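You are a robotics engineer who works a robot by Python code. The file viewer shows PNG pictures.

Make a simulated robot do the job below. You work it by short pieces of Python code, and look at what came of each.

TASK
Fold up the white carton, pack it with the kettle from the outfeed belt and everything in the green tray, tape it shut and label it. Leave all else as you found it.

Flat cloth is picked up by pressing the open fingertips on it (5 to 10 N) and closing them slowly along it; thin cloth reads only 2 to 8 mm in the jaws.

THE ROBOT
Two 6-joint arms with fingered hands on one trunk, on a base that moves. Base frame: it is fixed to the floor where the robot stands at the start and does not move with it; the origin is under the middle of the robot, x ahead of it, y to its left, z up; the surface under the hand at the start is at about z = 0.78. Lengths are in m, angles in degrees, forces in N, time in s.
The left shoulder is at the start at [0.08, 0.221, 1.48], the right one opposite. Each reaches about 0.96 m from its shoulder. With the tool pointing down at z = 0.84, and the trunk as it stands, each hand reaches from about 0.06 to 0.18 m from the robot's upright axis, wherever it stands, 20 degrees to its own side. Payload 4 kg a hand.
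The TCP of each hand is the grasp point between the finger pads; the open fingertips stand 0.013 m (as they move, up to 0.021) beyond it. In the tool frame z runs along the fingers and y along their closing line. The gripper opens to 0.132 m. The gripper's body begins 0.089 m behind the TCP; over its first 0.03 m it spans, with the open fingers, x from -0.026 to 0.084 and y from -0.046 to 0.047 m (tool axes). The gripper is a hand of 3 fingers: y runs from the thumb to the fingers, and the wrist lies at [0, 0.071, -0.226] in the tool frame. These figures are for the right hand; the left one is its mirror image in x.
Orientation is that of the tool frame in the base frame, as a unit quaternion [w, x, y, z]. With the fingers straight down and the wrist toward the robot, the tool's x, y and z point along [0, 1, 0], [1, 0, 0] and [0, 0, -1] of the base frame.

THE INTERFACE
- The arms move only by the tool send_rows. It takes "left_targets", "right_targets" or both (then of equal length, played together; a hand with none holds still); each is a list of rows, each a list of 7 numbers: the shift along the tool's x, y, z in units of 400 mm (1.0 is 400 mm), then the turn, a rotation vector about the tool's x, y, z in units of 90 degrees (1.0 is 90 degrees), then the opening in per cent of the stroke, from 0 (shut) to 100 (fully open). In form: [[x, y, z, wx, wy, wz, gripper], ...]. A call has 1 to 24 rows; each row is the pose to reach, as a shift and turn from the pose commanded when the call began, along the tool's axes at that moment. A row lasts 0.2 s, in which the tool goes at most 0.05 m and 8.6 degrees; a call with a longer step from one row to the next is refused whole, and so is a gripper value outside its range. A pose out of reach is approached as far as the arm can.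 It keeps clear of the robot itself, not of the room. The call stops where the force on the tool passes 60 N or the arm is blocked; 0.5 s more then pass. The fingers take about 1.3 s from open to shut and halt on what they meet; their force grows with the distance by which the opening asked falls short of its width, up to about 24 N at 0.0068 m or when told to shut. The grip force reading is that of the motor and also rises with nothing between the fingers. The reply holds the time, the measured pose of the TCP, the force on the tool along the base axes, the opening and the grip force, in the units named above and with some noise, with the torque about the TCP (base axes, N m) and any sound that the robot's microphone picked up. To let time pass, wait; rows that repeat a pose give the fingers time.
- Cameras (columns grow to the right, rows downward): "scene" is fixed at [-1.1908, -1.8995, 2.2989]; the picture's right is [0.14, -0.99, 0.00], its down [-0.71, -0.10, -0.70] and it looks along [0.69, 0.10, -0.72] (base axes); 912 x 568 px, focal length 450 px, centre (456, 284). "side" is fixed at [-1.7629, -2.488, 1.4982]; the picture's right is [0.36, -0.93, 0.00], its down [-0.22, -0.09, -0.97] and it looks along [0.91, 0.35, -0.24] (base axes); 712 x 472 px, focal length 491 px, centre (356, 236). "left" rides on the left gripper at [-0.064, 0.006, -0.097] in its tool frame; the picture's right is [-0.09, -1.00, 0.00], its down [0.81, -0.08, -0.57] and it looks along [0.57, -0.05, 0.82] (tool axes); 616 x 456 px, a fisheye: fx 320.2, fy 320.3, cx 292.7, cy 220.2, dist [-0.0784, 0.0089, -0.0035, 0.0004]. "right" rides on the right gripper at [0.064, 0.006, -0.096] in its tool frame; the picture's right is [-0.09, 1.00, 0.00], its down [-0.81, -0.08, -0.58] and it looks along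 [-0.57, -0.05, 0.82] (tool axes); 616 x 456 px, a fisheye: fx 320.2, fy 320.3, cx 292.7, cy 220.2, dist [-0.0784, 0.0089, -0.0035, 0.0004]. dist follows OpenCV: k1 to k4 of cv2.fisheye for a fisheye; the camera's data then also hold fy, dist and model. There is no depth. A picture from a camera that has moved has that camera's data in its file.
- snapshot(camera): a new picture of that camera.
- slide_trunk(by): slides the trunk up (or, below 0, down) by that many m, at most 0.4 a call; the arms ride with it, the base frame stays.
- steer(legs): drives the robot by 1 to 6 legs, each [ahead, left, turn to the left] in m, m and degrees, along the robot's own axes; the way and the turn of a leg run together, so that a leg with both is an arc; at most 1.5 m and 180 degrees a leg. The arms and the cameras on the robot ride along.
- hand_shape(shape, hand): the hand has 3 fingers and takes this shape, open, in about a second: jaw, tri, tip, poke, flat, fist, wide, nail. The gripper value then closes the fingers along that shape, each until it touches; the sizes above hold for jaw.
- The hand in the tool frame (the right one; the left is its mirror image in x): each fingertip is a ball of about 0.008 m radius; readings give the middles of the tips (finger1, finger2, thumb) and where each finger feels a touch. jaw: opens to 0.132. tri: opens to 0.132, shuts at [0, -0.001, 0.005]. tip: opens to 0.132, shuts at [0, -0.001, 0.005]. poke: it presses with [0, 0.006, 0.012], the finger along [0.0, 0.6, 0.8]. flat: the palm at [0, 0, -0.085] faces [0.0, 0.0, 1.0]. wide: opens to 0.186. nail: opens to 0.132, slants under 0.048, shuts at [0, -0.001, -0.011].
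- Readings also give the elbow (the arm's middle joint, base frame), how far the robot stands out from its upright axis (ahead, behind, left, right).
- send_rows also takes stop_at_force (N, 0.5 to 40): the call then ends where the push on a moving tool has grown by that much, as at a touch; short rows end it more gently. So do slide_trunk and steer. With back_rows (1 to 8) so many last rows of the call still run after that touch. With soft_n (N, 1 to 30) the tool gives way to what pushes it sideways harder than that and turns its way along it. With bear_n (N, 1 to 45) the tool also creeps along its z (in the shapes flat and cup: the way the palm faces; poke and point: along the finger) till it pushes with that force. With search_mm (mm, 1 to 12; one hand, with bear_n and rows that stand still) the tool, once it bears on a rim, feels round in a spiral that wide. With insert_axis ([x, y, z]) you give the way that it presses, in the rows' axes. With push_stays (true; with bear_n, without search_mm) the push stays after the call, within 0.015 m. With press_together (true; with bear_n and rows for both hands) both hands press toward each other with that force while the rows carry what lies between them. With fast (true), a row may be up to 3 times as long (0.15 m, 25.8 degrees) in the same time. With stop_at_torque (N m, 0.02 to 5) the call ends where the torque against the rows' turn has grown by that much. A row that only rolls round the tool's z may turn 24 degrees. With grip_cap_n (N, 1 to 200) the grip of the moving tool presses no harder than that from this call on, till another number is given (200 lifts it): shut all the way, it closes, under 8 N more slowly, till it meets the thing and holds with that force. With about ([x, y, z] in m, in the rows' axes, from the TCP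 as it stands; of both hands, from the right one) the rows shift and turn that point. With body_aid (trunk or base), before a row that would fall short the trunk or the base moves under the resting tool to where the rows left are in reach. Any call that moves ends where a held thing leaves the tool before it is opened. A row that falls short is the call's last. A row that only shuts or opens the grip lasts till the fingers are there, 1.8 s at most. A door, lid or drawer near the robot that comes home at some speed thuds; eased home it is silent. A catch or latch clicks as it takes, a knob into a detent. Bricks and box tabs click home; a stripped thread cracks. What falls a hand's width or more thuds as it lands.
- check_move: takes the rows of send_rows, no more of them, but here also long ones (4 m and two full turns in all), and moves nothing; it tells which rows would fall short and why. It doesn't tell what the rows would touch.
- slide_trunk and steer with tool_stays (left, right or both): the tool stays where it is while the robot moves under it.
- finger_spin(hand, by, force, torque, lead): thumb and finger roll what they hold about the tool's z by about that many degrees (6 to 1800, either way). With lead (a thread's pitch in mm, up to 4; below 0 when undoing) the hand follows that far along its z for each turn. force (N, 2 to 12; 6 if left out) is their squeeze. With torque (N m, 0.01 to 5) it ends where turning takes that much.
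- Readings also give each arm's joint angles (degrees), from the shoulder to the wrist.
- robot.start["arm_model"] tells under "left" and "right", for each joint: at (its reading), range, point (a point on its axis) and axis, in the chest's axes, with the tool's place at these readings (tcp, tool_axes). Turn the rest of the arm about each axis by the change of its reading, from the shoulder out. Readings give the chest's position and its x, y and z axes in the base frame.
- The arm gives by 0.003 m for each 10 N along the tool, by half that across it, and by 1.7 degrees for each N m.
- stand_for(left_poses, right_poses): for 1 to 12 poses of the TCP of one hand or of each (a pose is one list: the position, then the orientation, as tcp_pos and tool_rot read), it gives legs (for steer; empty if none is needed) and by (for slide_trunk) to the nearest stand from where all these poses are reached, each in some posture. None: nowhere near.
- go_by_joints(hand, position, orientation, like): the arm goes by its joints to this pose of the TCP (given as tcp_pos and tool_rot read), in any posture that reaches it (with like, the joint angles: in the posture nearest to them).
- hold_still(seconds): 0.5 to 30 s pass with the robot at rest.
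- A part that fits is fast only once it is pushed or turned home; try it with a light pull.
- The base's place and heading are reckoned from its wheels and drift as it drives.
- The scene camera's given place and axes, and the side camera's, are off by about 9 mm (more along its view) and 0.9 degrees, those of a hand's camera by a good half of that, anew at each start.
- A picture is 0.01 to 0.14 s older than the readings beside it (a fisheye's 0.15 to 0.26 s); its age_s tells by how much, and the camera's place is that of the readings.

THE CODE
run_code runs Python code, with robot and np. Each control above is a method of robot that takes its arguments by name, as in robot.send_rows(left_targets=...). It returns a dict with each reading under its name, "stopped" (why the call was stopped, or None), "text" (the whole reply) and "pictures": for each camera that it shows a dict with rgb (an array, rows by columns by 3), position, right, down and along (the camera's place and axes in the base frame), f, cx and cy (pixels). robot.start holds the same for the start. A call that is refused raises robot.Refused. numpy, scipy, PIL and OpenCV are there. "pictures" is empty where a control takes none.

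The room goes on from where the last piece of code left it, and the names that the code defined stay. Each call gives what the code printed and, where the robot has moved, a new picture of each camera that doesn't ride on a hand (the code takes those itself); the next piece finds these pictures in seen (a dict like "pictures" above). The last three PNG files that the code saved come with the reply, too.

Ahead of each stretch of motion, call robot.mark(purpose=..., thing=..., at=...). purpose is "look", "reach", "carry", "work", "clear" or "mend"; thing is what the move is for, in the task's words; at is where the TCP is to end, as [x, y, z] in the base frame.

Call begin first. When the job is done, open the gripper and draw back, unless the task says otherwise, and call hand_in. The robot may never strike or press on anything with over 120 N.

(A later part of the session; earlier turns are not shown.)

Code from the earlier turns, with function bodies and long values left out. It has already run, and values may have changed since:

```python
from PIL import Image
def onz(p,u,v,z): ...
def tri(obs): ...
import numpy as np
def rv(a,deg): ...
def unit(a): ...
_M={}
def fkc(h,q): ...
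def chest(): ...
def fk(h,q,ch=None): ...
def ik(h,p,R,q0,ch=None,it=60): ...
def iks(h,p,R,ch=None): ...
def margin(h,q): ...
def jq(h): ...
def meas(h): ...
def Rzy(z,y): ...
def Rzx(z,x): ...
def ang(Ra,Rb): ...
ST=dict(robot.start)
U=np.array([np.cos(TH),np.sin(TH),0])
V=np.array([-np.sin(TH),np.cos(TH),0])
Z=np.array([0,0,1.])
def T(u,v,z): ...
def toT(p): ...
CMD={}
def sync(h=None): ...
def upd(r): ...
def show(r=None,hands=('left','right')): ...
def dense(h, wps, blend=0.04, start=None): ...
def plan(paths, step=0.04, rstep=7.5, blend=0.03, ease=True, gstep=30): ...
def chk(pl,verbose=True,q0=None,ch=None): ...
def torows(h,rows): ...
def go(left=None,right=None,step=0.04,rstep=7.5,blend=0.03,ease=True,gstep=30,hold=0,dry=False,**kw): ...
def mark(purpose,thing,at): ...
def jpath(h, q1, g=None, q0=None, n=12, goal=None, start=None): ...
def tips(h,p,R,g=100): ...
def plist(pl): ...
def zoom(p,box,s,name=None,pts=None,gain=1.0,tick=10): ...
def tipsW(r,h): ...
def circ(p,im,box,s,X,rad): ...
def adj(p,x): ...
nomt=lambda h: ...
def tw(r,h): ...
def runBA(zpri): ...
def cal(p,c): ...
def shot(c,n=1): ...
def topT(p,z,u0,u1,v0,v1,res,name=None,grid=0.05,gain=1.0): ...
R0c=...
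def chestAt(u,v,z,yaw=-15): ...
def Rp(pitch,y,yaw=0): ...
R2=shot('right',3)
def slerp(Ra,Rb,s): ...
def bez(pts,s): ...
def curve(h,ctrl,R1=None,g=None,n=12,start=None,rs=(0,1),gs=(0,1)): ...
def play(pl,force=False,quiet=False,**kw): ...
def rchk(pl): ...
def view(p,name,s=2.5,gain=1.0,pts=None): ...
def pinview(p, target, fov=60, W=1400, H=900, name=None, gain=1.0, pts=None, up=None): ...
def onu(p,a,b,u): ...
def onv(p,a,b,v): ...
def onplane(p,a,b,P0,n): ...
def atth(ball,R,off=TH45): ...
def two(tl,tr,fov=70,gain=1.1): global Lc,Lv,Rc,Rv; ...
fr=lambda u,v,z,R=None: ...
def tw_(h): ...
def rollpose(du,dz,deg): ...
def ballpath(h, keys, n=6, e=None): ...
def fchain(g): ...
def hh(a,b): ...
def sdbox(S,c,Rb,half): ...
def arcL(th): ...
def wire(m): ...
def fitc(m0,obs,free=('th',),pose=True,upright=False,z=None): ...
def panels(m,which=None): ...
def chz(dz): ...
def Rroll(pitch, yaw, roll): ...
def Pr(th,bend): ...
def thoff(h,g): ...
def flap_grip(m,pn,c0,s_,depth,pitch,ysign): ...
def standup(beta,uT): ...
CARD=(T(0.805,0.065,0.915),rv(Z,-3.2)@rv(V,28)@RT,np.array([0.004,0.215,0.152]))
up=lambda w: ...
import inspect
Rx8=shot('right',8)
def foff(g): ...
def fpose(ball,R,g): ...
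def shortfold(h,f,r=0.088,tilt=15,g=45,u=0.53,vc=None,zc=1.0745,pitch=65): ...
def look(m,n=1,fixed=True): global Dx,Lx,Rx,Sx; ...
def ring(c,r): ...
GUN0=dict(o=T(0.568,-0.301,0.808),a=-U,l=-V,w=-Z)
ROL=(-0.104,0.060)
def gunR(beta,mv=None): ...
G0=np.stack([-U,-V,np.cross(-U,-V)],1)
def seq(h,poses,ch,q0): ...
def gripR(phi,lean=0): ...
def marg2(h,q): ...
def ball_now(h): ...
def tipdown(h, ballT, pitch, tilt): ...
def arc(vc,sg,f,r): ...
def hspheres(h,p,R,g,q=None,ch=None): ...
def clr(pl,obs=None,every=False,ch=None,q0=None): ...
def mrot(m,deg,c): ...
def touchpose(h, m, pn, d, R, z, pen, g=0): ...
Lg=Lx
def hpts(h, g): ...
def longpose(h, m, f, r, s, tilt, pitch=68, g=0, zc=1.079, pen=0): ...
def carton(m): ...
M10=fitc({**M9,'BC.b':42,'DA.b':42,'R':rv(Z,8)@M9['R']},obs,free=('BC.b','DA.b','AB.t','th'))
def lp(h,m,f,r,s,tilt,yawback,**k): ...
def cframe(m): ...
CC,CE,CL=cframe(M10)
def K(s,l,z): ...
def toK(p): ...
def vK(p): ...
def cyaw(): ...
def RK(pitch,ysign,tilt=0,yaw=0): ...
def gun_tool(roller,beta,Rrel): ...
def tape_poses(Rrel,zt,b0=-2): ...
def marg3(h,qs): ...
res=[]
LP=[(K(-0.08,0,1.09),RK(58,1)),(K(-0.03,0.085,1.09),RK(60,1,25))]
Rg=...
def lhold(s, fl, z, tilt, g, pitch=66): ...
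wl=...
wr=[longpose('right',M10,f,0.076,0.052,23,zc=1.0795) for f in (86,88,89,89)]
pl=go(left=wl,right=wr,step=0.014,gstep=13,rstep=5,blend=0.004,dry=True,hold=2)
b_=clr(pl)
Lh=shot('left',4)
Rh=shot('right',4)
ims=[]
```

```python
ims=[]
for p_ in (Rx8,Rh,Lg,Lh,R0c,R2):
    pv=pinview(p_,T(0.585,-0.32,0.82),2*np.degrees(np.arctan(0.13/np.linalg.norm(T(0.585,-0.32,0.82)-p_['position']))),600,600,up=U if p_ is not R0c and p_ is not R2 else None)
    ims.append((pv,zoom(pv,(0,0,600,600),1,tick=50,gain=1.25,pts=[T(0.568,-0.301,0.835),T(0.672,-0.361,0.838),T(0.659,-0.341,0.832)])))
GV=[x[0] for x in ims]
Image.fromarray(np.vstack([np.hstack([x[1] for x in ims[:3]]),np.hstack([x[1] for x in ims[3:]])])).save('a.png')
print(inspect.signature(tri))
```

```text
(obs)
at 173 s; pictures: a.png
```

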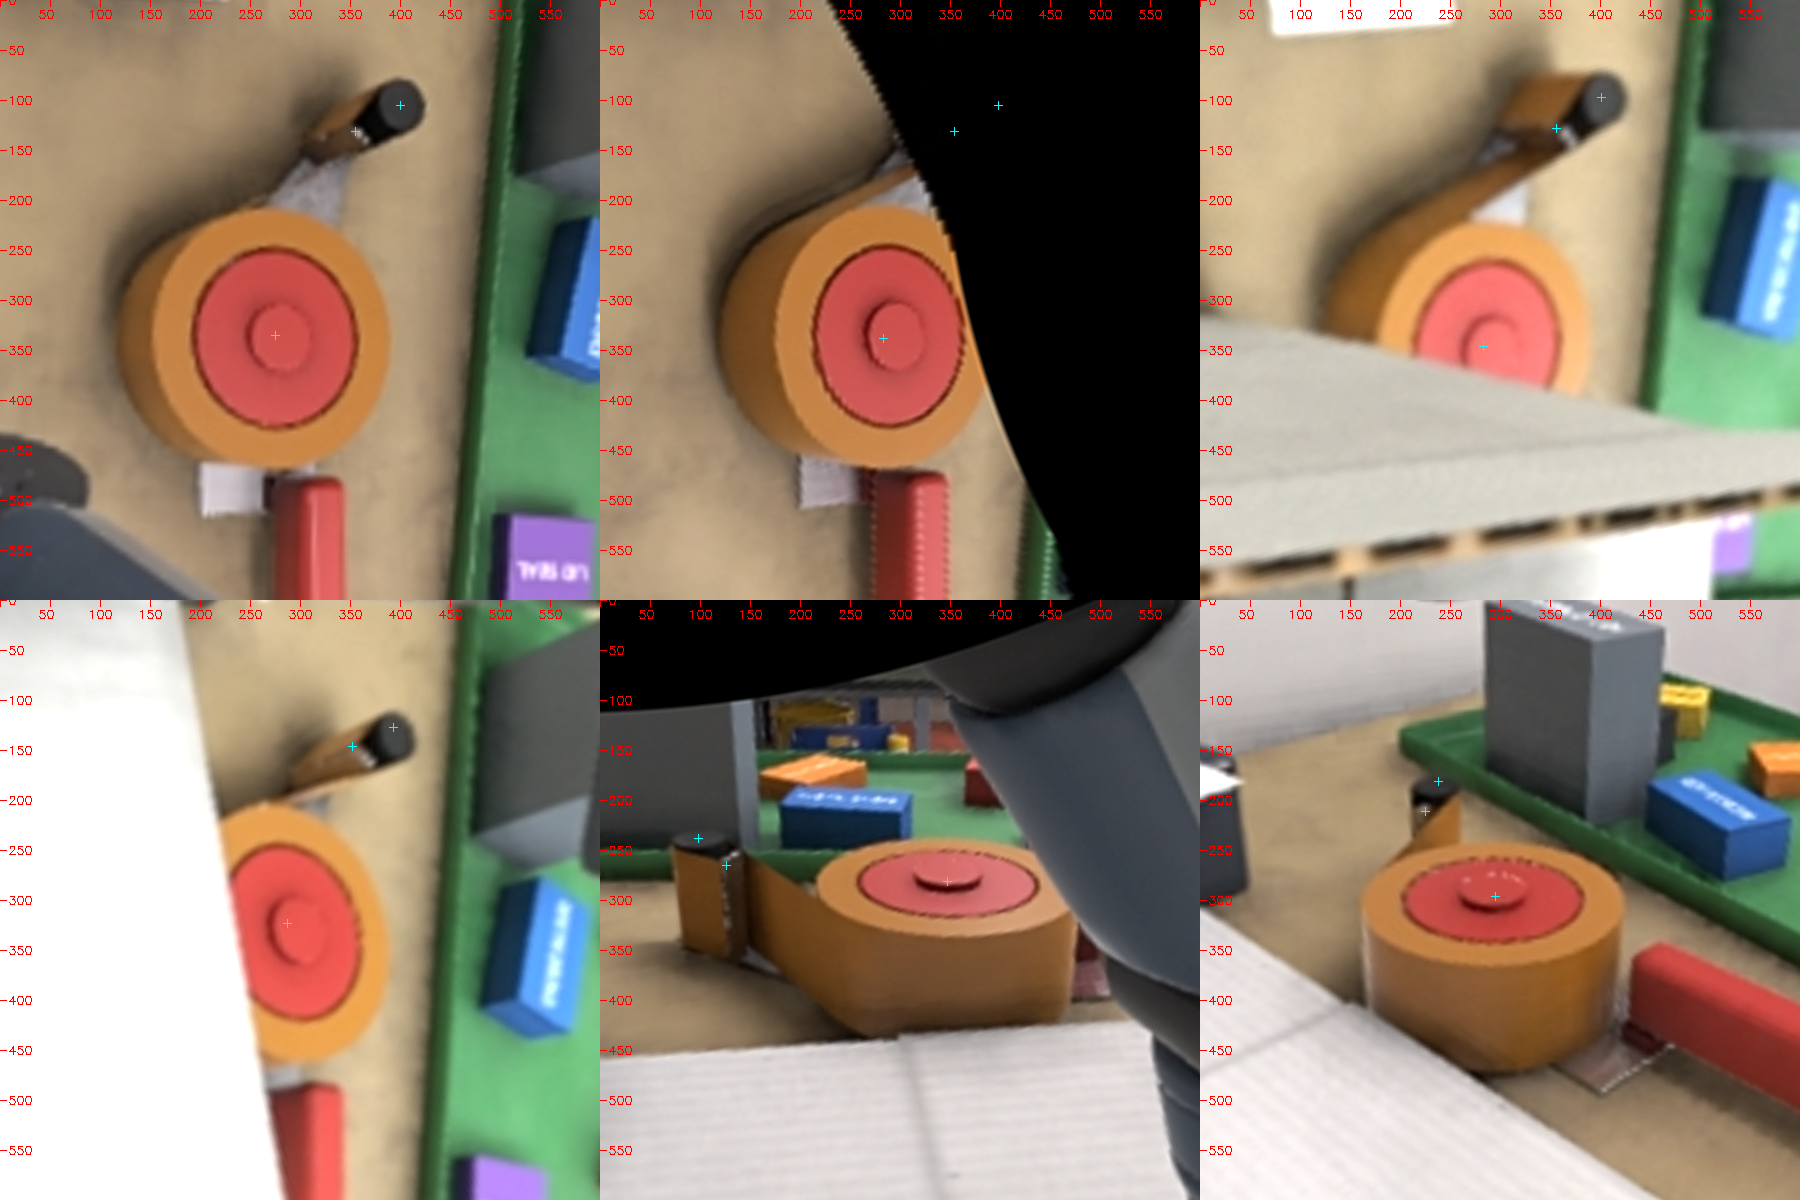

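```python
GUN0['o']=T(0.567,-0.303,0.809); ROL=(-0.103,0.059)
def gunsph(o,G):
    S_=[[a,0.022,0,0.019] for a in np.linspace(0.07,0.21,8)]+[[0.03*np.cos(t),0.03*np.sin(t),0,0.027] for t in np.linspace(0,6.28,9)[:-1]]+[[ROL[0],ROL[1],w_,0.013] for w_ in (-0.015,0,0.015)]
    S_=np.array(S_); return o+S_[:,:3]@G.T,S_[:,3]
def evalstand(phi,ub,vb,yw,zc,zt=1.081,verbose=True):
    Rg_=gripR(phi,0); Rrel=G0.T@Rg_; tp=tape_poses(Rrel,zt); ch=chestAt(ub,vb,zc,-15+yw)
    e,m_,qs=seq('right',[(GUN0['o'],Rg_),(GUN0['o']+0.08*Z,Rg_)],ch,np.array([10,30,60,35,-90,80.]))
    e2,m2,qs2=seq('right',tp,ch,np.array([-5,40,50,100,-50,140.]))
    LP=[(K(-0.058,0,zt+0.012),RK(66,1,-4),32),(K(-0.03,0.085,zt+0.012),RK(66,1,25),0)]
    e3,m3,qs3=seq('left',[x[:2] for x in LP],ch,np.array([0,-10,125,40,-80,100.]))
    print(phi,ub,vb,yw,zc,'err',round(max(e,e2,e3),4),marg3('right',qs+qs2).round(0),marg3('left',qs3).round(0))
    if verbose:
        print(np.array(qs+qs2).round(0)); print(np.array(qs3).round(0))
        box=(K(0,0,zt-0.15),np.stack([CE,CL,Z],1),np.array([0.166,0.116,0.15]))
        for i,((p,R),q) in enumerate(zip(tp,qs2)):
            j=0 if i<4 else 1; SL=hspheres('left',*LP[j],qs3[j],ch); SR=hspheres('right',p,R,83,q,ch); SG=gunsph(p,R@Rrel.T)
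            print(i,'hands %.3f gun-left %.3f r-box %.3f(%d) gun-card %.3f r-card %.3f handle end'%(hh(SL,SR)[0],hh(SL,SG)[0],*sdbox(SR,*box),sdbox(SG,*CARD)[0],sdbox(SR,*CARD)[0]),toT(SG[0][7]),'gun-rarm %.3f'%hh((SR[0][44:],SR[1][44:]),SG)[0])
for a_ in ((-70,0.08,-0.08,12,1.568),(-72,0.07,-0.08,12,1.568),(-72,0.08,-0.08,14,1.568),(-70,0.07,-0.07,12,1.545)): evalstand(*a_,verbose=False)
evalstand(-72,0.075,-0.08,12,1.568)
```

```text
-70 0.08 -0.08 12 1.568 err 0.0001 [82. 23.  9. 30. 11. 18.] [67. 39. 13. 97. 30. 50.]
-72 0.07 -0.08 12 1.568 err 0.0002 [82. 23.  6. 31. 12. 16.] [68. 40. 14. 97. 31. 51.]
-72 0.08 -0.08 14 1.568 err 0.0002 [79. 21. 14. 30. 11. 13.] [66. 40. 14. 97. 31. 51.]
-70 0.07 -0.07 12 1.545 err 0.0002 [81. 22. 14. 34.  7. 13.] [66. 40. 11. 98. 31. 48.]
-72 0.075 -0.08 12 1.568 err 0.0001 [82. 23.  8. 30. 12. 15.] [68. 39. 13. 97. 30. 51.]
[[  25.   10.   56.   33.  -90.   52.]
 [  25.    4.   78.   34. -103.   61.]
 [  -2.   24.   64.  105.  -51.  157.]
 [  -2.   28.   42.  117.  -57.  137.]
 [  -2.   20.   65.  108.  -52.  151.]
 [  -2.   16.   72.  108.  -52.  151.]
 [  -3.  -11.  104.  110.  -52.  147.]
 [  -5.  -34.  116.  129.  -71.  106.]
 [  -9.  -43.  115.  133.  -83.   86.]
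 [  -9.  -39.  102.  134.  -89.   80.]
 [  -7.  -37.  107.  130.  -69.  107.]
 [  -5.  -34.  107.  119.  -54.  135.]]
[[-39. -21. 134.  16. -74. 121.]
 [  9. -27. 128.  67. -85.  82.]]
0 hands 0.126 gun-left 0.225 r-box 0.096(63) gun-card 0.160 r-card 0.121 handle end [0.714 0.076 1.423] gun-rarm 0.089
1 hands 0.126 gun-left 0.230 r-box 0.028(21) gun-card 0.113 r-card 0.081 handle end [0.709 0.075 1.338] gun-rarm 0.089
2 hands 0.121 gun-left 0.200 r-box 0.062(21) gun-card 0.160 r-card 0.125 handle end [0.681 0.068 1.394] gun-rarm 0.089
3 hands 0.121 gun-left 0.182 r-box 0.069(42) gun-card 0.182 r-card 0.144 handle end [0.653 0.062 1.408] gun-rarm 0.089
4 hands 0.051 gun-left 0.045 r-box 0.042(42) gun-card 0.334 r-card 0.294 handle end [0.453 0.019 1.408] gun-rarm 0.089
5 hands 0.093 gun-left 0.062 r-box 0.058(21) gun-card 0.454 r-card 0.434 handle end [ 0.189 -0.039  1.357] gun-rarm 0.089
6 hands 0.136 gun-left 0.106 r-box 0.061(42) gun-card 0.501 r-card 0.498 handle end [ 0.078 -0.063  1.303] gun-rarm 0.089
7 hands 0.128 gun-left 0.112 r-box 0.001(42) gun-card 0.473 r-card 0.470 handle end [ 0.078 -0.063  1.243] gun-rarm 0.089
8 hands 0.080 gun-left 0.076 r-box -0.015(42) gun-card 0.473 r-card 0.432 handle end [ 0.201 -0.036  1.32 ] gun-rarm 0.089
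9 hands 0.042 gun-left 0.044 r-box -0.034(42) gun-card 0.440 r-card 0.406 handle end [ 0.325 -0.009  1.334] gun-rarm 0.089
at 173 s; pictures: none, as the robot has not moved
```

```python
def tape_poses(Rrel,zt,b0=-2):
    uf,un=0.166,-0.166
    return [gun_tool(K(u,0,z),b,Rrel) for u,z,b in ((uf+0.035,zt+0.03,b0),(uf+0.025,zt-0.052,b0),(uf+0.012,zt,0),(uf,zt+0.012,3),(0.025,zt+0.012,8),(un+0.05,zt+0.012,38),(un-0.012,zt,48),(un-0.012,zt-0.052,48),(un-0.014,zt-0.052,25),(un-0.022,zt-0.05,8))]
res=[]; zt=1.081
box=(K(0,0,zt-0.15),np.stack([CE,CL,Z],1),np.array([0.166,0.116,0.15]))
LP=[(K(-0.058,0,zt+0.012),RK(66,1,-4),32),(K(0.0,0.088,zt+0.012),RK(66,1,28),0)]
for phi in (-80,-70,-60,-50):
  for lean in (12,20,28):
    Rg_=gripR(phi,lean); Rrel=G0.T@Rg_; tp=tape_poses(Rrel,zt)
    cb=min(sdbox(hspheres('right',p,R,83),*box)[0] for p,R in tp)
    if cb<0.008: print(phi,lean,'box',round(cb,3)); continue
    for ub in (0.02,0.05,0.08):
      for vb in (-0.11,-0.06,-0.02):
        for yw in (6,14):
          for zc in (1.52,1.568):
            ch=chestAt(ub,vb,zc,-15+yw)
            e,m_,qs=seq('right',[(GUN0['o'],Rg_),(GUN0['o']+0.08*Z,Rg_)],ch,np.array([10,30,60,35,-90,80.]))
            if e>0.002: continue
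            e2,m2,qs2=seq('right',tp,ch,np.array([-5,40,50,100,-50,140.]))
            e3,m3,qs3=seq('left',[x[:2] for x in LP],ch,np.array([0,-10,125,40,-80,100.]))
            if max(e2,e3)<0.002:
                mr=marg3('right',qs+qs2); ml=marg3('left',qs3); res.append((min(mr.min(),ml.min()),phi,lean,ub,vb,yw,zc,round(cb,3),mr.round(0),ml.round(0)))
res.sort(key=lambda x:-x[0])
for x in res[:16]: print(round(x[0]),*x[1:])
```

```text
-80 12 box -0.004
-70 12 box -0.002
-60 12 box 0.002
-50 12 box 0.003
-50 20 box 0.003
-50 28 box 0.003
14 -60 20 0.05 -0.06 6 1.568 0.014 [82. 20. 16. 27. 15. 21.] [70. 44. 14. 95. 33. 48.]
14 -60 20 0.02 -0.11 14 1.568 0.014 [79. 22. 19. 14. 17. 22.] [77. 53. 19. 94. 28. 60.]
14 -60 20 0.02 -0.06 14 1.568 0.014 [72. 19. 14. 34. 14. 20.] [68. 53. 22. 97. 36. 52.]
12 -60 28 0.02 -0.06 14 1.568 0.015 [69. 15. 14. 23. 16. 12.] [68. 53. 22. 97. 36. 52.]
12 -60 20 0.05 -0.06 14 1.568 0.014 [70. 15. 22. 32. 12. 17.] [65. 48. 18. 96. 35. 50.]
12 -60 20 0.05 -0.02 6 1.568 0.014 [77. 19. 12. 40. 12. 20.] [63. 42. 17. 97. 41. 41.]
11 -60 28 0.05 -0.02 6 1.568 0.015 [74. 15. 11. 40. 14. 12.] [63. 42. 17. 97. 41. 41.]
11 -60 20 0.08 -0.06 6 1.568 0.014 [80. 16. 24. 18. 13. 17.] [66. 39. 11. 94. 31. 44.]
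11 -60 20 0.02 -0.11 14 1.52 0.014 [79. 20. 18. 15. 11. 11.] [77. 56. 14. 94. 25. 57.]
10 -60 20 0.08 -0.06 14 1.568 0.014 [68. 11. 23. 11. 10. 14.] [62. 44. 15. 95. 34. 47.]
10 -60 20 0.02 -0.06 6 1.52 0.014 [83. 22. 20. 31. 10. 14.] [74. 50. 12. 97. 31. 48.]
9 -60 20 0.02 -0.11 6 1.52 0.014 [76. 25. 20. 18. 14. 16.] [84. 51.  9. 93. 22. 57.]
9 -70 20 0.02 -0.06 6 1.568 0.013 [84. 22. 13. 32. 22.  9.] [74. 48. 18. 96. 34. 51.]
8 -70 20 0.02 -0.02 6 1.568 0.013 [78. 22.  8. 43. 20.  8.] [67. 47. 20. 98. 41. 44.]
8 -60 28 0.05 -0.06 6 1.568 0.015 [73. 16. 16.  8. 17. 12.] [70. 44. 14. 95. 33. 48.]
8 -60 20 0.05 -0.06 6 1.52 0.014 [82. 17. 17. 28.  8. 10.] [71. 45.  8. 96. 29. 46.]
at 173 s; pictures: none, as the robot has not moved
```

```python
RGUN=gripR(-60,20); RREL=G0.T@RGUN
pl_=CMD['left'][0]
wl=[(pl_-0.0035*Z,RK(66,1,-5),45),(None,),(None,)]
pre=(T(0.505,-0.30,1.07),RGUN,100)
wr=[(CMD['right'][0]+0.04*Z-0.03*V,None,0),(T(0.515,-0.17,1.15),slerp(CMD['right'][1],RGUN,0.5),50),pre]
pl=go(left=wl,right=wr,step=0.04,blend=0.02,dry=True,hold=1); b_=clr(pl,{'box':box}); rchk(pl)
mark('reach','tape gun',GUN0['o'])
r=play(pl); print(tw_('left'))
```

```text
chk left 11 rows err 0.0001  margin 37 jump 1 end [-28.   4. 110.  15. -75. 121.]
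 chk right 11 rows err 0.0090 at 10 margin -1 jump 8 end [  20.   26.   76.   44. -116.   49.]
 clear: {'hands': (0.037, 'row', 0, 'sph', 42, 39), 'l-box': (-0.006, 'row', 10, 'sph', 0), 'r-box': (0.012, 'row', 0, 'sph', 26)}
 RCHK: right hand would fall short: row 8, 9, 10, 11 (row 8: joint 5 at its end (1 is at the shoulder); short by 0.03 m and 3.0 degrees; no clear posture reaches the last pose from here; it does with the base -0.071 m ahead and -0.071 to the left; it does with the tool turned by [4.0, -14.0, 0.0] degrees about the base axes; with body_aid the robot looks for a place from which the rows are in reach)
left fingertips at the last pose, as now bent (base frame): [[0.416, -0.057, 1.093], [0.393, -0.058, 1.084], [0.401, -0.135, 1.082]]
right fingertips at the last pose, as now bent (base frame): [[0.422, -0.417, 1.07], [0.399, -0.421, 1.063], [0.41, -0.418, 1.066]]
 chk left 11 rows err 0.0001  margin 37 jump 1 end [-28.   4. 110.  15. -75. 121.]
 chk right 11 rows err 0.0090 at 10 margin -1 jump 8 end [  20.   26.   76.   44. -116.   49.]
Traceback (most recent call last):
  File "code98", line 9, in <module>
    r=play(pl); print(tw_('left'))
RuntimeError: ik
at 175 s; pictures: scene, side
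```

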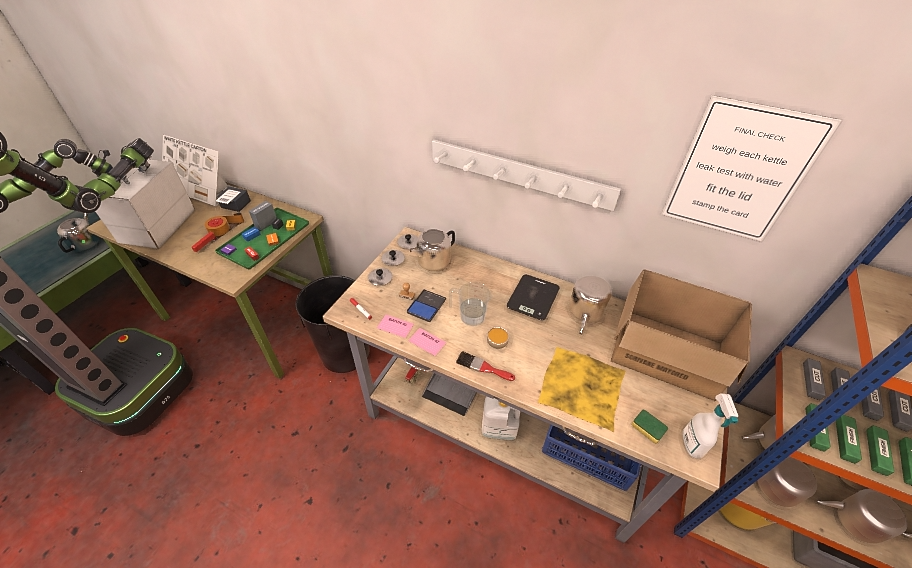

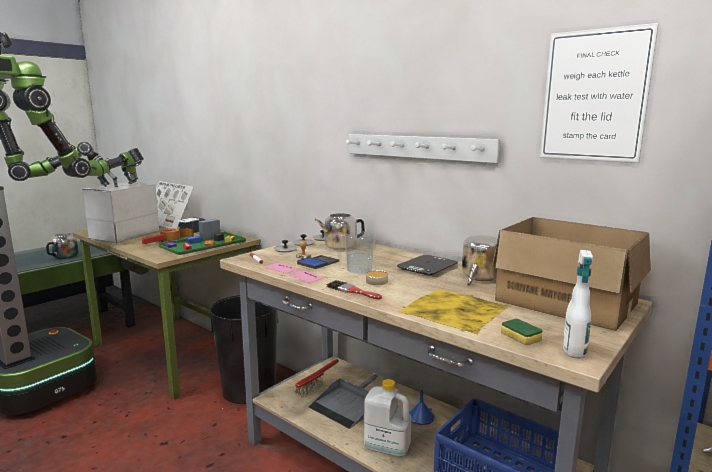

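```python
pre=(T(0.515,-0.295,1.04),gripR(-90,26),100)
wr=[(CMD['right'][0]+0.04*Z-0.03*V,None,0),(T(0.515,-0.19,1.145),slerp(CMD['right'][1],pre[1],0.5),45),pre]
pl=go(left=wl,right=wr,step=0.04,blend=0.02,dry=True,hold=1); b_=clr(pl,{'box':box}); t_=rchk(pl)
chN=chestAt(0.035,-0.07,1.568,-5)
print(seq('right',[pre[:2],(T(0.545,-0.31,0.92),slerp(pre[1],RGUN,0.8)),(GUN0['o']+0.06*Z,RGUN),(GUN0['o'],RGUN)],chN,chk.qs['right'][-1]))
if 'every row' in t_:
    mark('reach','tape gun',GUN0['o'])
    r=play(pl); print(tw_('left'))
```

```text
chk left 12 rows err 0.0001  margin 37 jump 1 end [-28.   4. 110.  15. -75. 121.]
 chk right 12 rows err 0.0002  margin 16 jump 5 end [ 18.  15.  86.  46. -90.  67.]
 clear: {'hands': (0.037, 'row', 0, 'sph', 42, 39), 'l-box': (-0.006, 'row', 11, 'sph', 0), 'r-box': (0.01, 'row', 0, 'sph', 26)}
 RCHK: every row is in reach
left fingertips at the last pose, as now bent (base frame): [[0.416, -0.057, 1.093], [0.393, -0.058, 1.084], [0.401, -0.135, 1.082]]
right fingertips at the last pose, as now bent (base frame): [[0.433, -0.422, 1.041], [0.412, -0.414, 1.032], [0.423, -0.417, 1.036]]
(0.00015536063122874332, 13.202328243586692, [array([ 29.152, -15.18 , 119.088,  45.846, -93.708,  68.755]), array([  31.006,   -0.769,   86.492,   41.332, -101.798,   40.113]), array([ 28.616,   6.74 ,  69.082,  38.677, -97.197,  31.64 ]), array([ 28.633,  12.355,  50.376,  38.38 , -86.951,  23.479])])
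 chk left 12 rows err 0.0001  margin 37 jump 1 end [-28.   4. 110.  15. -75. 121.]
 chk right 12 rows err 0.0002  margin 16 jump 5 end [ 18.  15.  86.  46. -90.  67.]
t 181.3 stopped: None
  left T [0.413 0.008 1.095] F(T) [ 0.7  1.1 12.6] tq [-0.35 -0.06 -0.05] w 0.0598 gf 0.1 q [-28.   4. 111.  15. -76. 122.] err [ 0.7 -2.4  4.6] 0.8
  right T [ 0.517 -0.296  1.04 ] F(T) [-0.  -1.1  0.2] tq [-0.01 -0.01  0.01] w 0.131 gf 0.1 q [ 18.  14.  87.  46. -91.  68.] err [ 1.6 -0.9 -0.2] 0.3
   | left_touch: [-, [0.0157, 0.0377, 0.0141], [0.0055, -0.0422, 0.0134]]
   | left joints allow a turn about the tool's z of: [60.0, -40.0]
   | right joints allow a turn about the tool's z of: [90.0, -60.0]
[None, array([0.396, 0.045, 1.079]), array([ 0.422, -0.031,  1.077])]
at 181 s; pictures: scene, side
```

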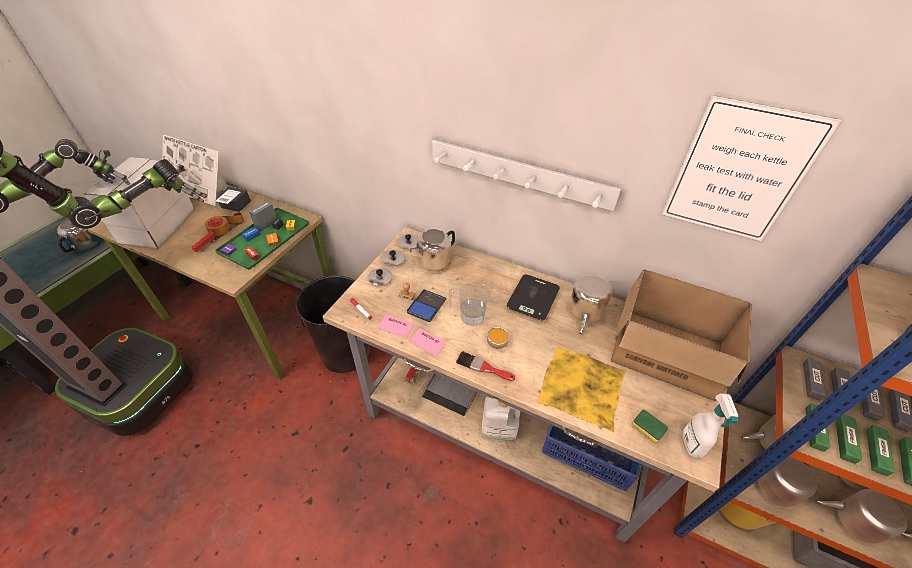

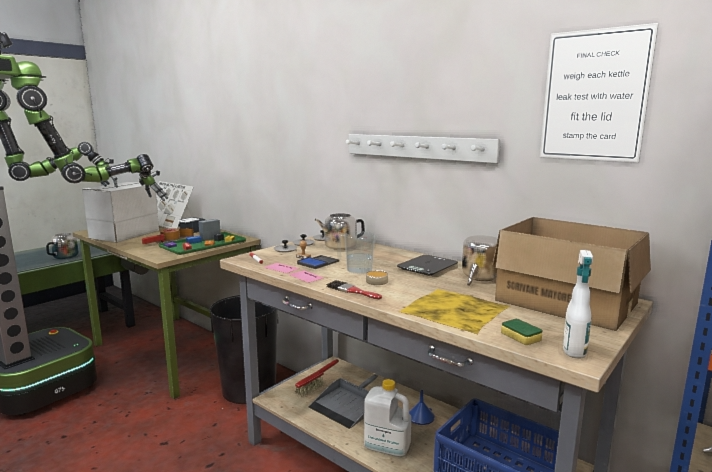

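```python
RgunA=shot('right',4); LholdA=shot('left',2)
mark('reach','tape gun',GUN0['o'])
r=upd(robot.steer(legs=[[0.138,-0.082,9.7]],tool_stays='both')); cl_=CMD['left']; sync(); show(r)
print(toT(chest()[0]),np.degrees(np.arctan2(*toT(chest()[1][:,0])[[1,0]])), 'left cmd before',toT(cl_[0]),tw_('left'))
RgunB=shot('right',4); LholdB=shot('left',2)
gp=[GUN0['o']+0.024*Z,T(0.670,-0.362,0.835),ring(GUN0['o']+0.024*Z,0.055)]
Image.fromarray(np.hstack([zoom(RgunA,(0,0,616,456),1.5,tick=50,pts=gp),zoom(RgunB,(0,0,616,456),1.5,tick=50,pts=gp)])).save('r.png')
w_=wire({**M10,'BC.b':90,'DA.b':90})
Image.fromarray(np.hstack([zoom(LholdA,(0,0,616,456),1.5,tick=50,pts=w_),zoom(LholdB,(0,0,616,456),1.5,tick=50,pts=w_)])).save('l.png')
```

```text
t 185.7 stopped: None
  left T [0.411 0.012 1.096] F(T) [ 2.1 -0.2 14. ] tq [-0.34 -0.11  0.04] w 0.06 gf 0.0 q [-37. -15. 130.  15. -76. 121.] err [0. 0. 0.] 0.0
  right T [ 0.516 -0.291  1.04 ] F(T) [1.  0.6 0.2] tq [ 0.03 -0.01  0.02] w 0.1311 gf 0.1 q [ 29. -15. 119.  46. -94.  68.] err [0. 0. 0.] 0.0
   | left_touch: [-, [0.0167, 0.0397, 0.0137], [0.0052, -0.0426, 0.014]]
[ 0.032 -0.068  1.569] 10.331043902321273 left cmd before [0.412 0.011 1.091] [None, array([0.393, 0.05 , 1.08 ]), array([ 0.421, -0.028,  1.078])]
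at 186 s; pictures: scene, side, r.png, l.png
```

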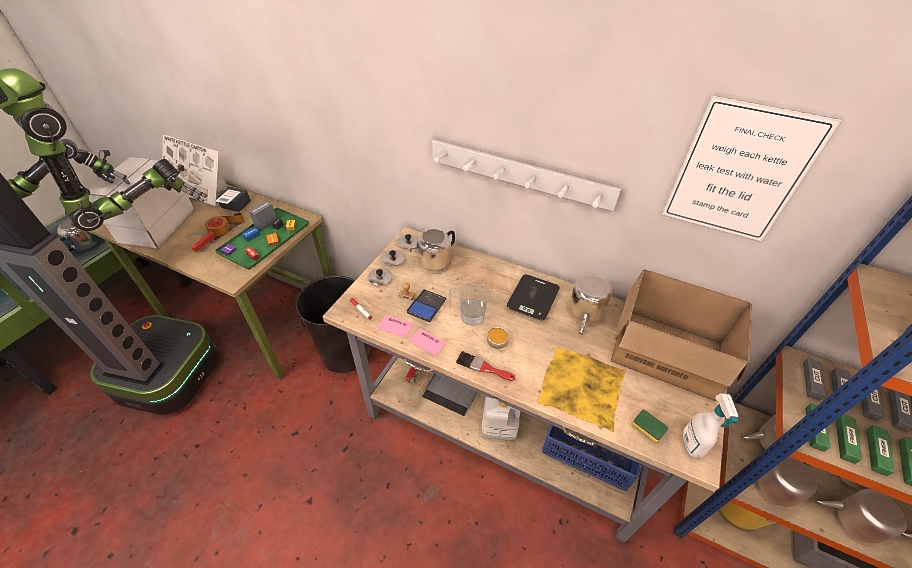

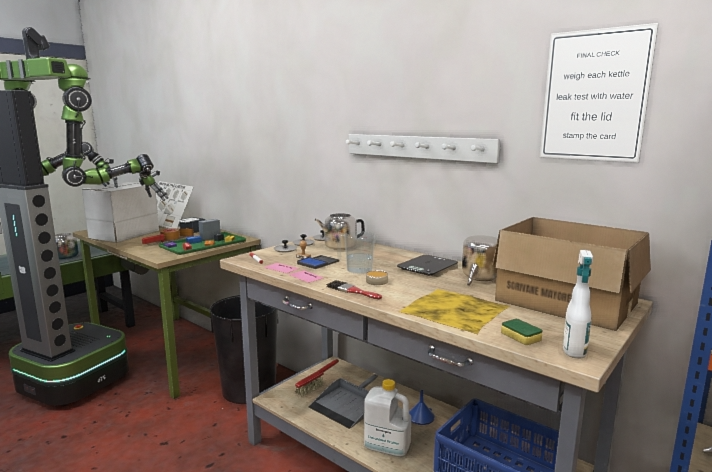

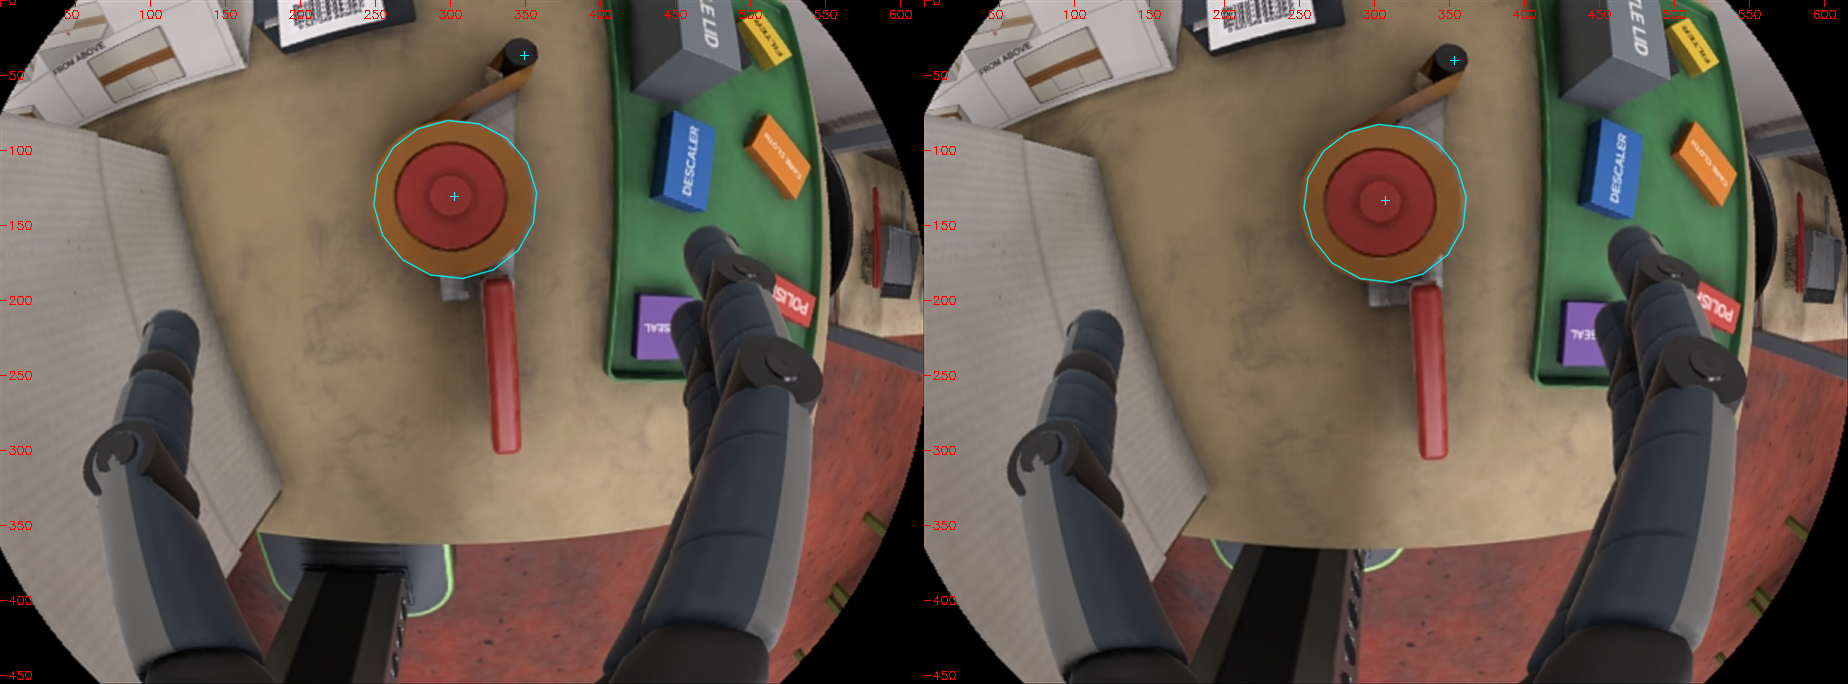

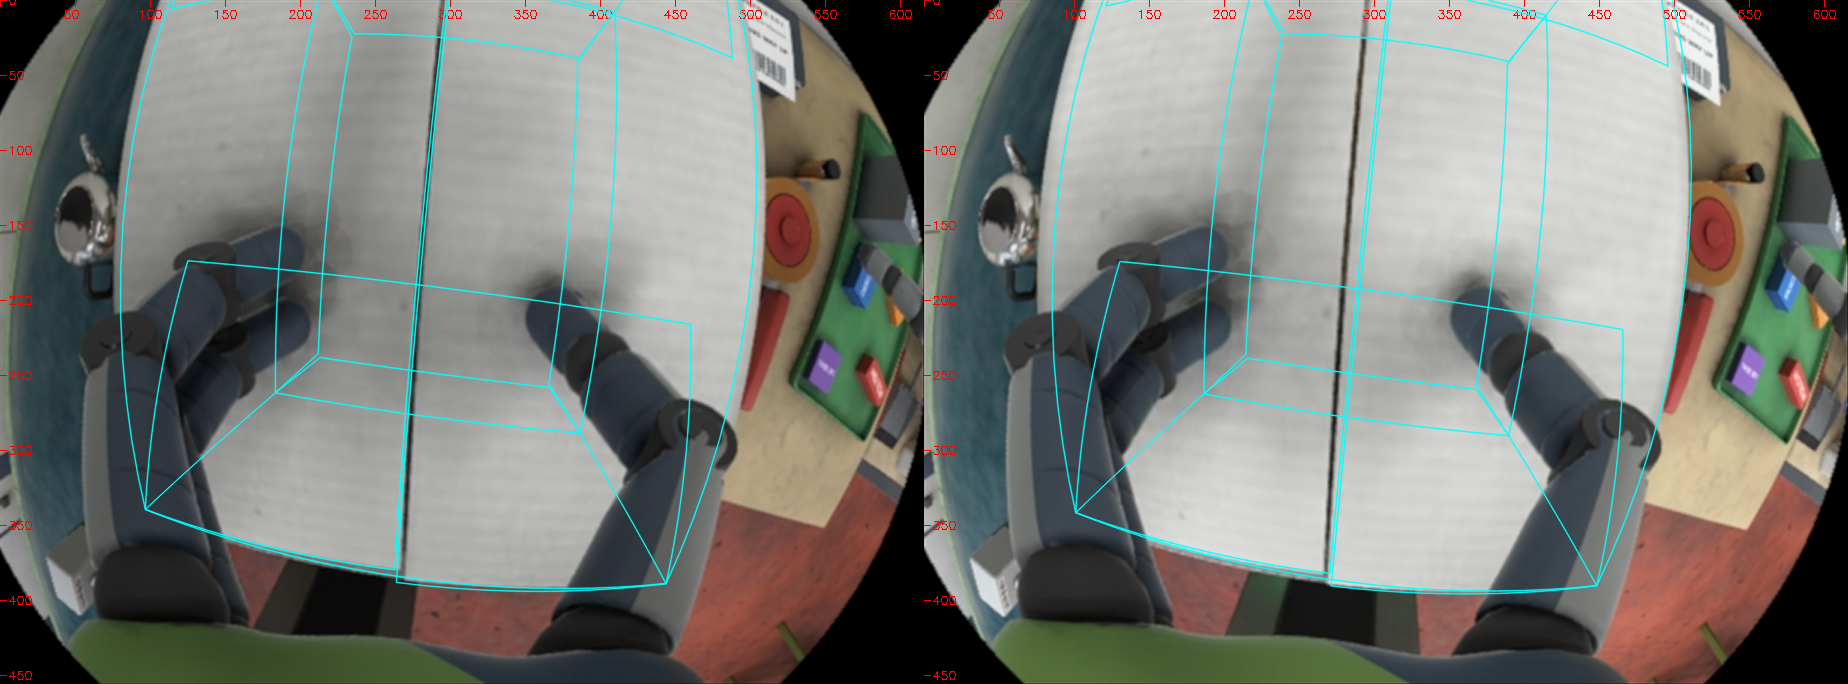

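```python
CMD['left']=(CMD['left'][0]+0.002*V-0.005*Z,CMD['left'][1])
print(toT(onz(RgunB,303.5,134,0.837)),toT(onz(RgunB,351,40,0.835)),toT(onz(RgunB,335,192,0.825)),toT(onz(RgunB,340,304,0.825)))
GUN0['o']=T(0.5665,-0.3005,0.809); o=GUN0['o']
wr=[(T(0.552,-0.302,0.92),slerp(pre[1],RGUN,0.85),100),(o+0.055*Z,RGUN,100),(o+0.001*Z,RGUN,100)]
pl=go(right=wr,step=0.035,blend=0.012,dry=True); b_=clr(pl,{'box':box}); t_=rchk(pl)
if 'every row' in t_:
    mark('reach','tape gun',o)
    r=play(pl); print(tw_('right'))
    RgunC=shot('right',2); view(RgunC,'r.png',2,pts=[ring(o+0.024*Z,0.055)])
```

```text
[ 0.567 -0.299  0.837] [ 0.67  -0.359  0.835] [ 0.506 -0.327  0.825] [ 0.38  -0.327  0.825]
 chk right 9 rows err 0.0001  margin 14 jump 10 end [ 29.  13.  49.  39. -86.  23.]
 clear: {'r-table': (0.013, 'row', 8, 'sph', 26)}
 RCHK: every row is in reach
right fingertips at the last pose, as now bent (base frame): [[0.502, -0.505, 0.81], [0.48, -0.511, 0.801], [0.452, -0.364, 0.806]]
 chk right 9 rows err 0.0001  margin 14 jump 10 end [ 29.  13.  49.  39. -86.  23.]
t 188.0 stopped: None
  right T [ 0.567 -0.302  0.809] F(T) [-0.4 -0.3 -1.1] tq [-0.03 -0.02  0.03] w 0.1311 gf 0.1 q [ 29.  13.  50.  39. -87.  24.] err [ 0.4 -1.2 -0.6] 0.5
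   | left_touch: [-, [0.0156, 0.0378, 0.0145], [0.0049, -0.0414, 0.0126]]
   | right joints allow a turn about the tool's z of: [120.0, -210.0]
[]
at 188 s; pictures: scene, side, r.png
```

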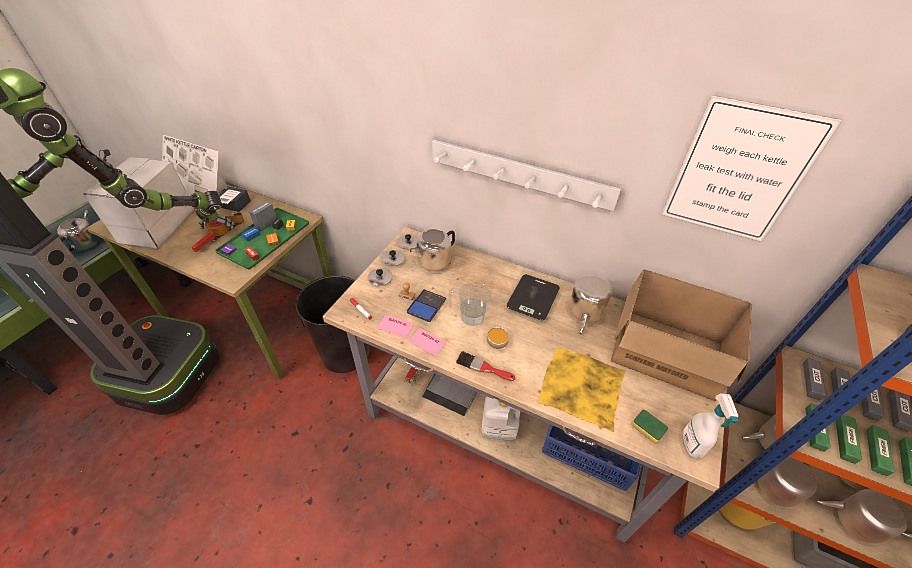

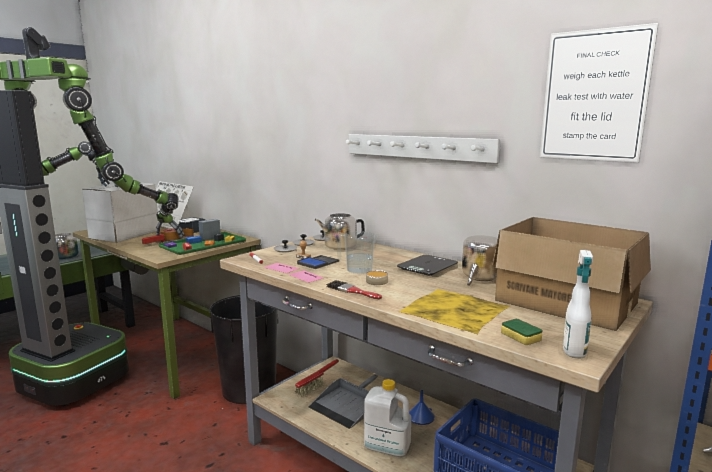

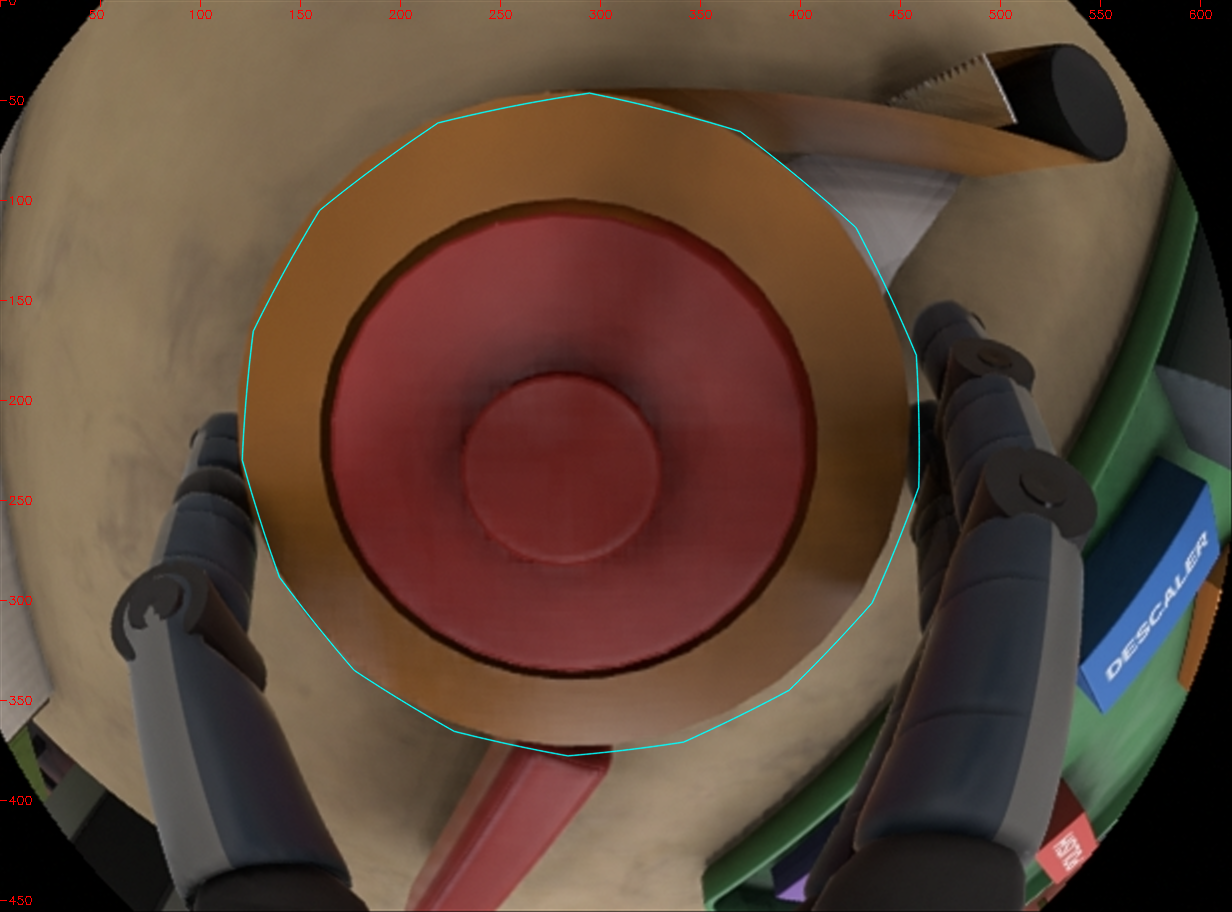

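```python
r=go(right=[(None,None,0)],gstep=100,quiet=False)
RgunD=shot('right',2); GRIP0=meas('right'); print(tw_('right'))
mark('carry','tape gun',K(0.25,0,1.17))
r=go(right=[(o+0.05*Z,None,0)],step=0.025,hold=2)
RgunE=shot('right',2); print(tw_('right'))
Image.fromarray(np.hstack([zoom(RgunD,(0,0,616,456),1.5,tick=50),zoom(RgunE,(0,0,616,456),1.5,tick=50)])).save('r.png')
Dx=shot('side',2); zoom(Dx,(120,180,230,260),10,'d.png')
```

```text
chk right 1 rows err 0.0001  margin 29 jump 1 end [ 29.  13.  49.  39. -86.  23.]
t 189.6 stopped: None
  right T [ 0.566 -0.301  0.81 ] F(T) [-0.7  1.2  0.9] tq [-0.11 -0.08  0.02] w 0.0995 gf 23.7 q [ 29.  13.  50.  38. -87.  23.] err [-0.1 -0.4 -0.4] 0.2
   | left_mean force: [-0.42, 0.43, 5.4]
   | left_touch: [-, [0.0159, 0.038, 0.016], [0.005, -0.0423, 0.0143]]
   | right_mean force: [0.12, 0.25, -0.05]
   | right_touch: [[0.0099, 0.0542, 0.0046], [-0.0108, 0.0528, 0.0061], [0.0, -0.0518, 0.0024]]
   | right joints allow a turn about the tool's z of: [120.0, -210.0]
[array([ 0.603, -0.342,  0.809]), array([ 0.586, -0.351,  0.8  ]), array([ 0.541, -0.256,  0.807])]
 chk right 5 rows err 0.0000  margin 20 jump 8 end [ 29.   8.  65.  39. -95.  30.]
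t 190.7 stopped: None
  right T [ 0.565 -0.301  0.859] F(T) [-0.6 -0.2 -3.6] tq [ 0.06 -0.03  0.04] w 0.0989 gf 23.9 q [ 29.   8.  66.  39. -96.  30.] err [-1.2 -0.6  0.2] 0.2
   | left_mean force: [-0.81, 0.0, 5.12]
   | left_touch: [-, [0.0161, 0.0382, 0.0136], [0.005, -0.0422, 0.0148]]
   | right_mean force: [-0.74, -0.34, -3.22]
   | right_touch: [[0.0102, 0.054, 0.0051], [-0.0111, 0.0544, 0.0051], [-0.0008, -0.0516, 0.0029]]
   | right joints allow a turn about the tool's z of: [120.0, -210.0]
[array([ 0.602, -0.342,  0.858]), array([ 0.585, -0.352,  0.851]), array([ 0.54 , -0.256,  0.856])]
at 191 s; pictures: scene, side, r.png, d.png
```

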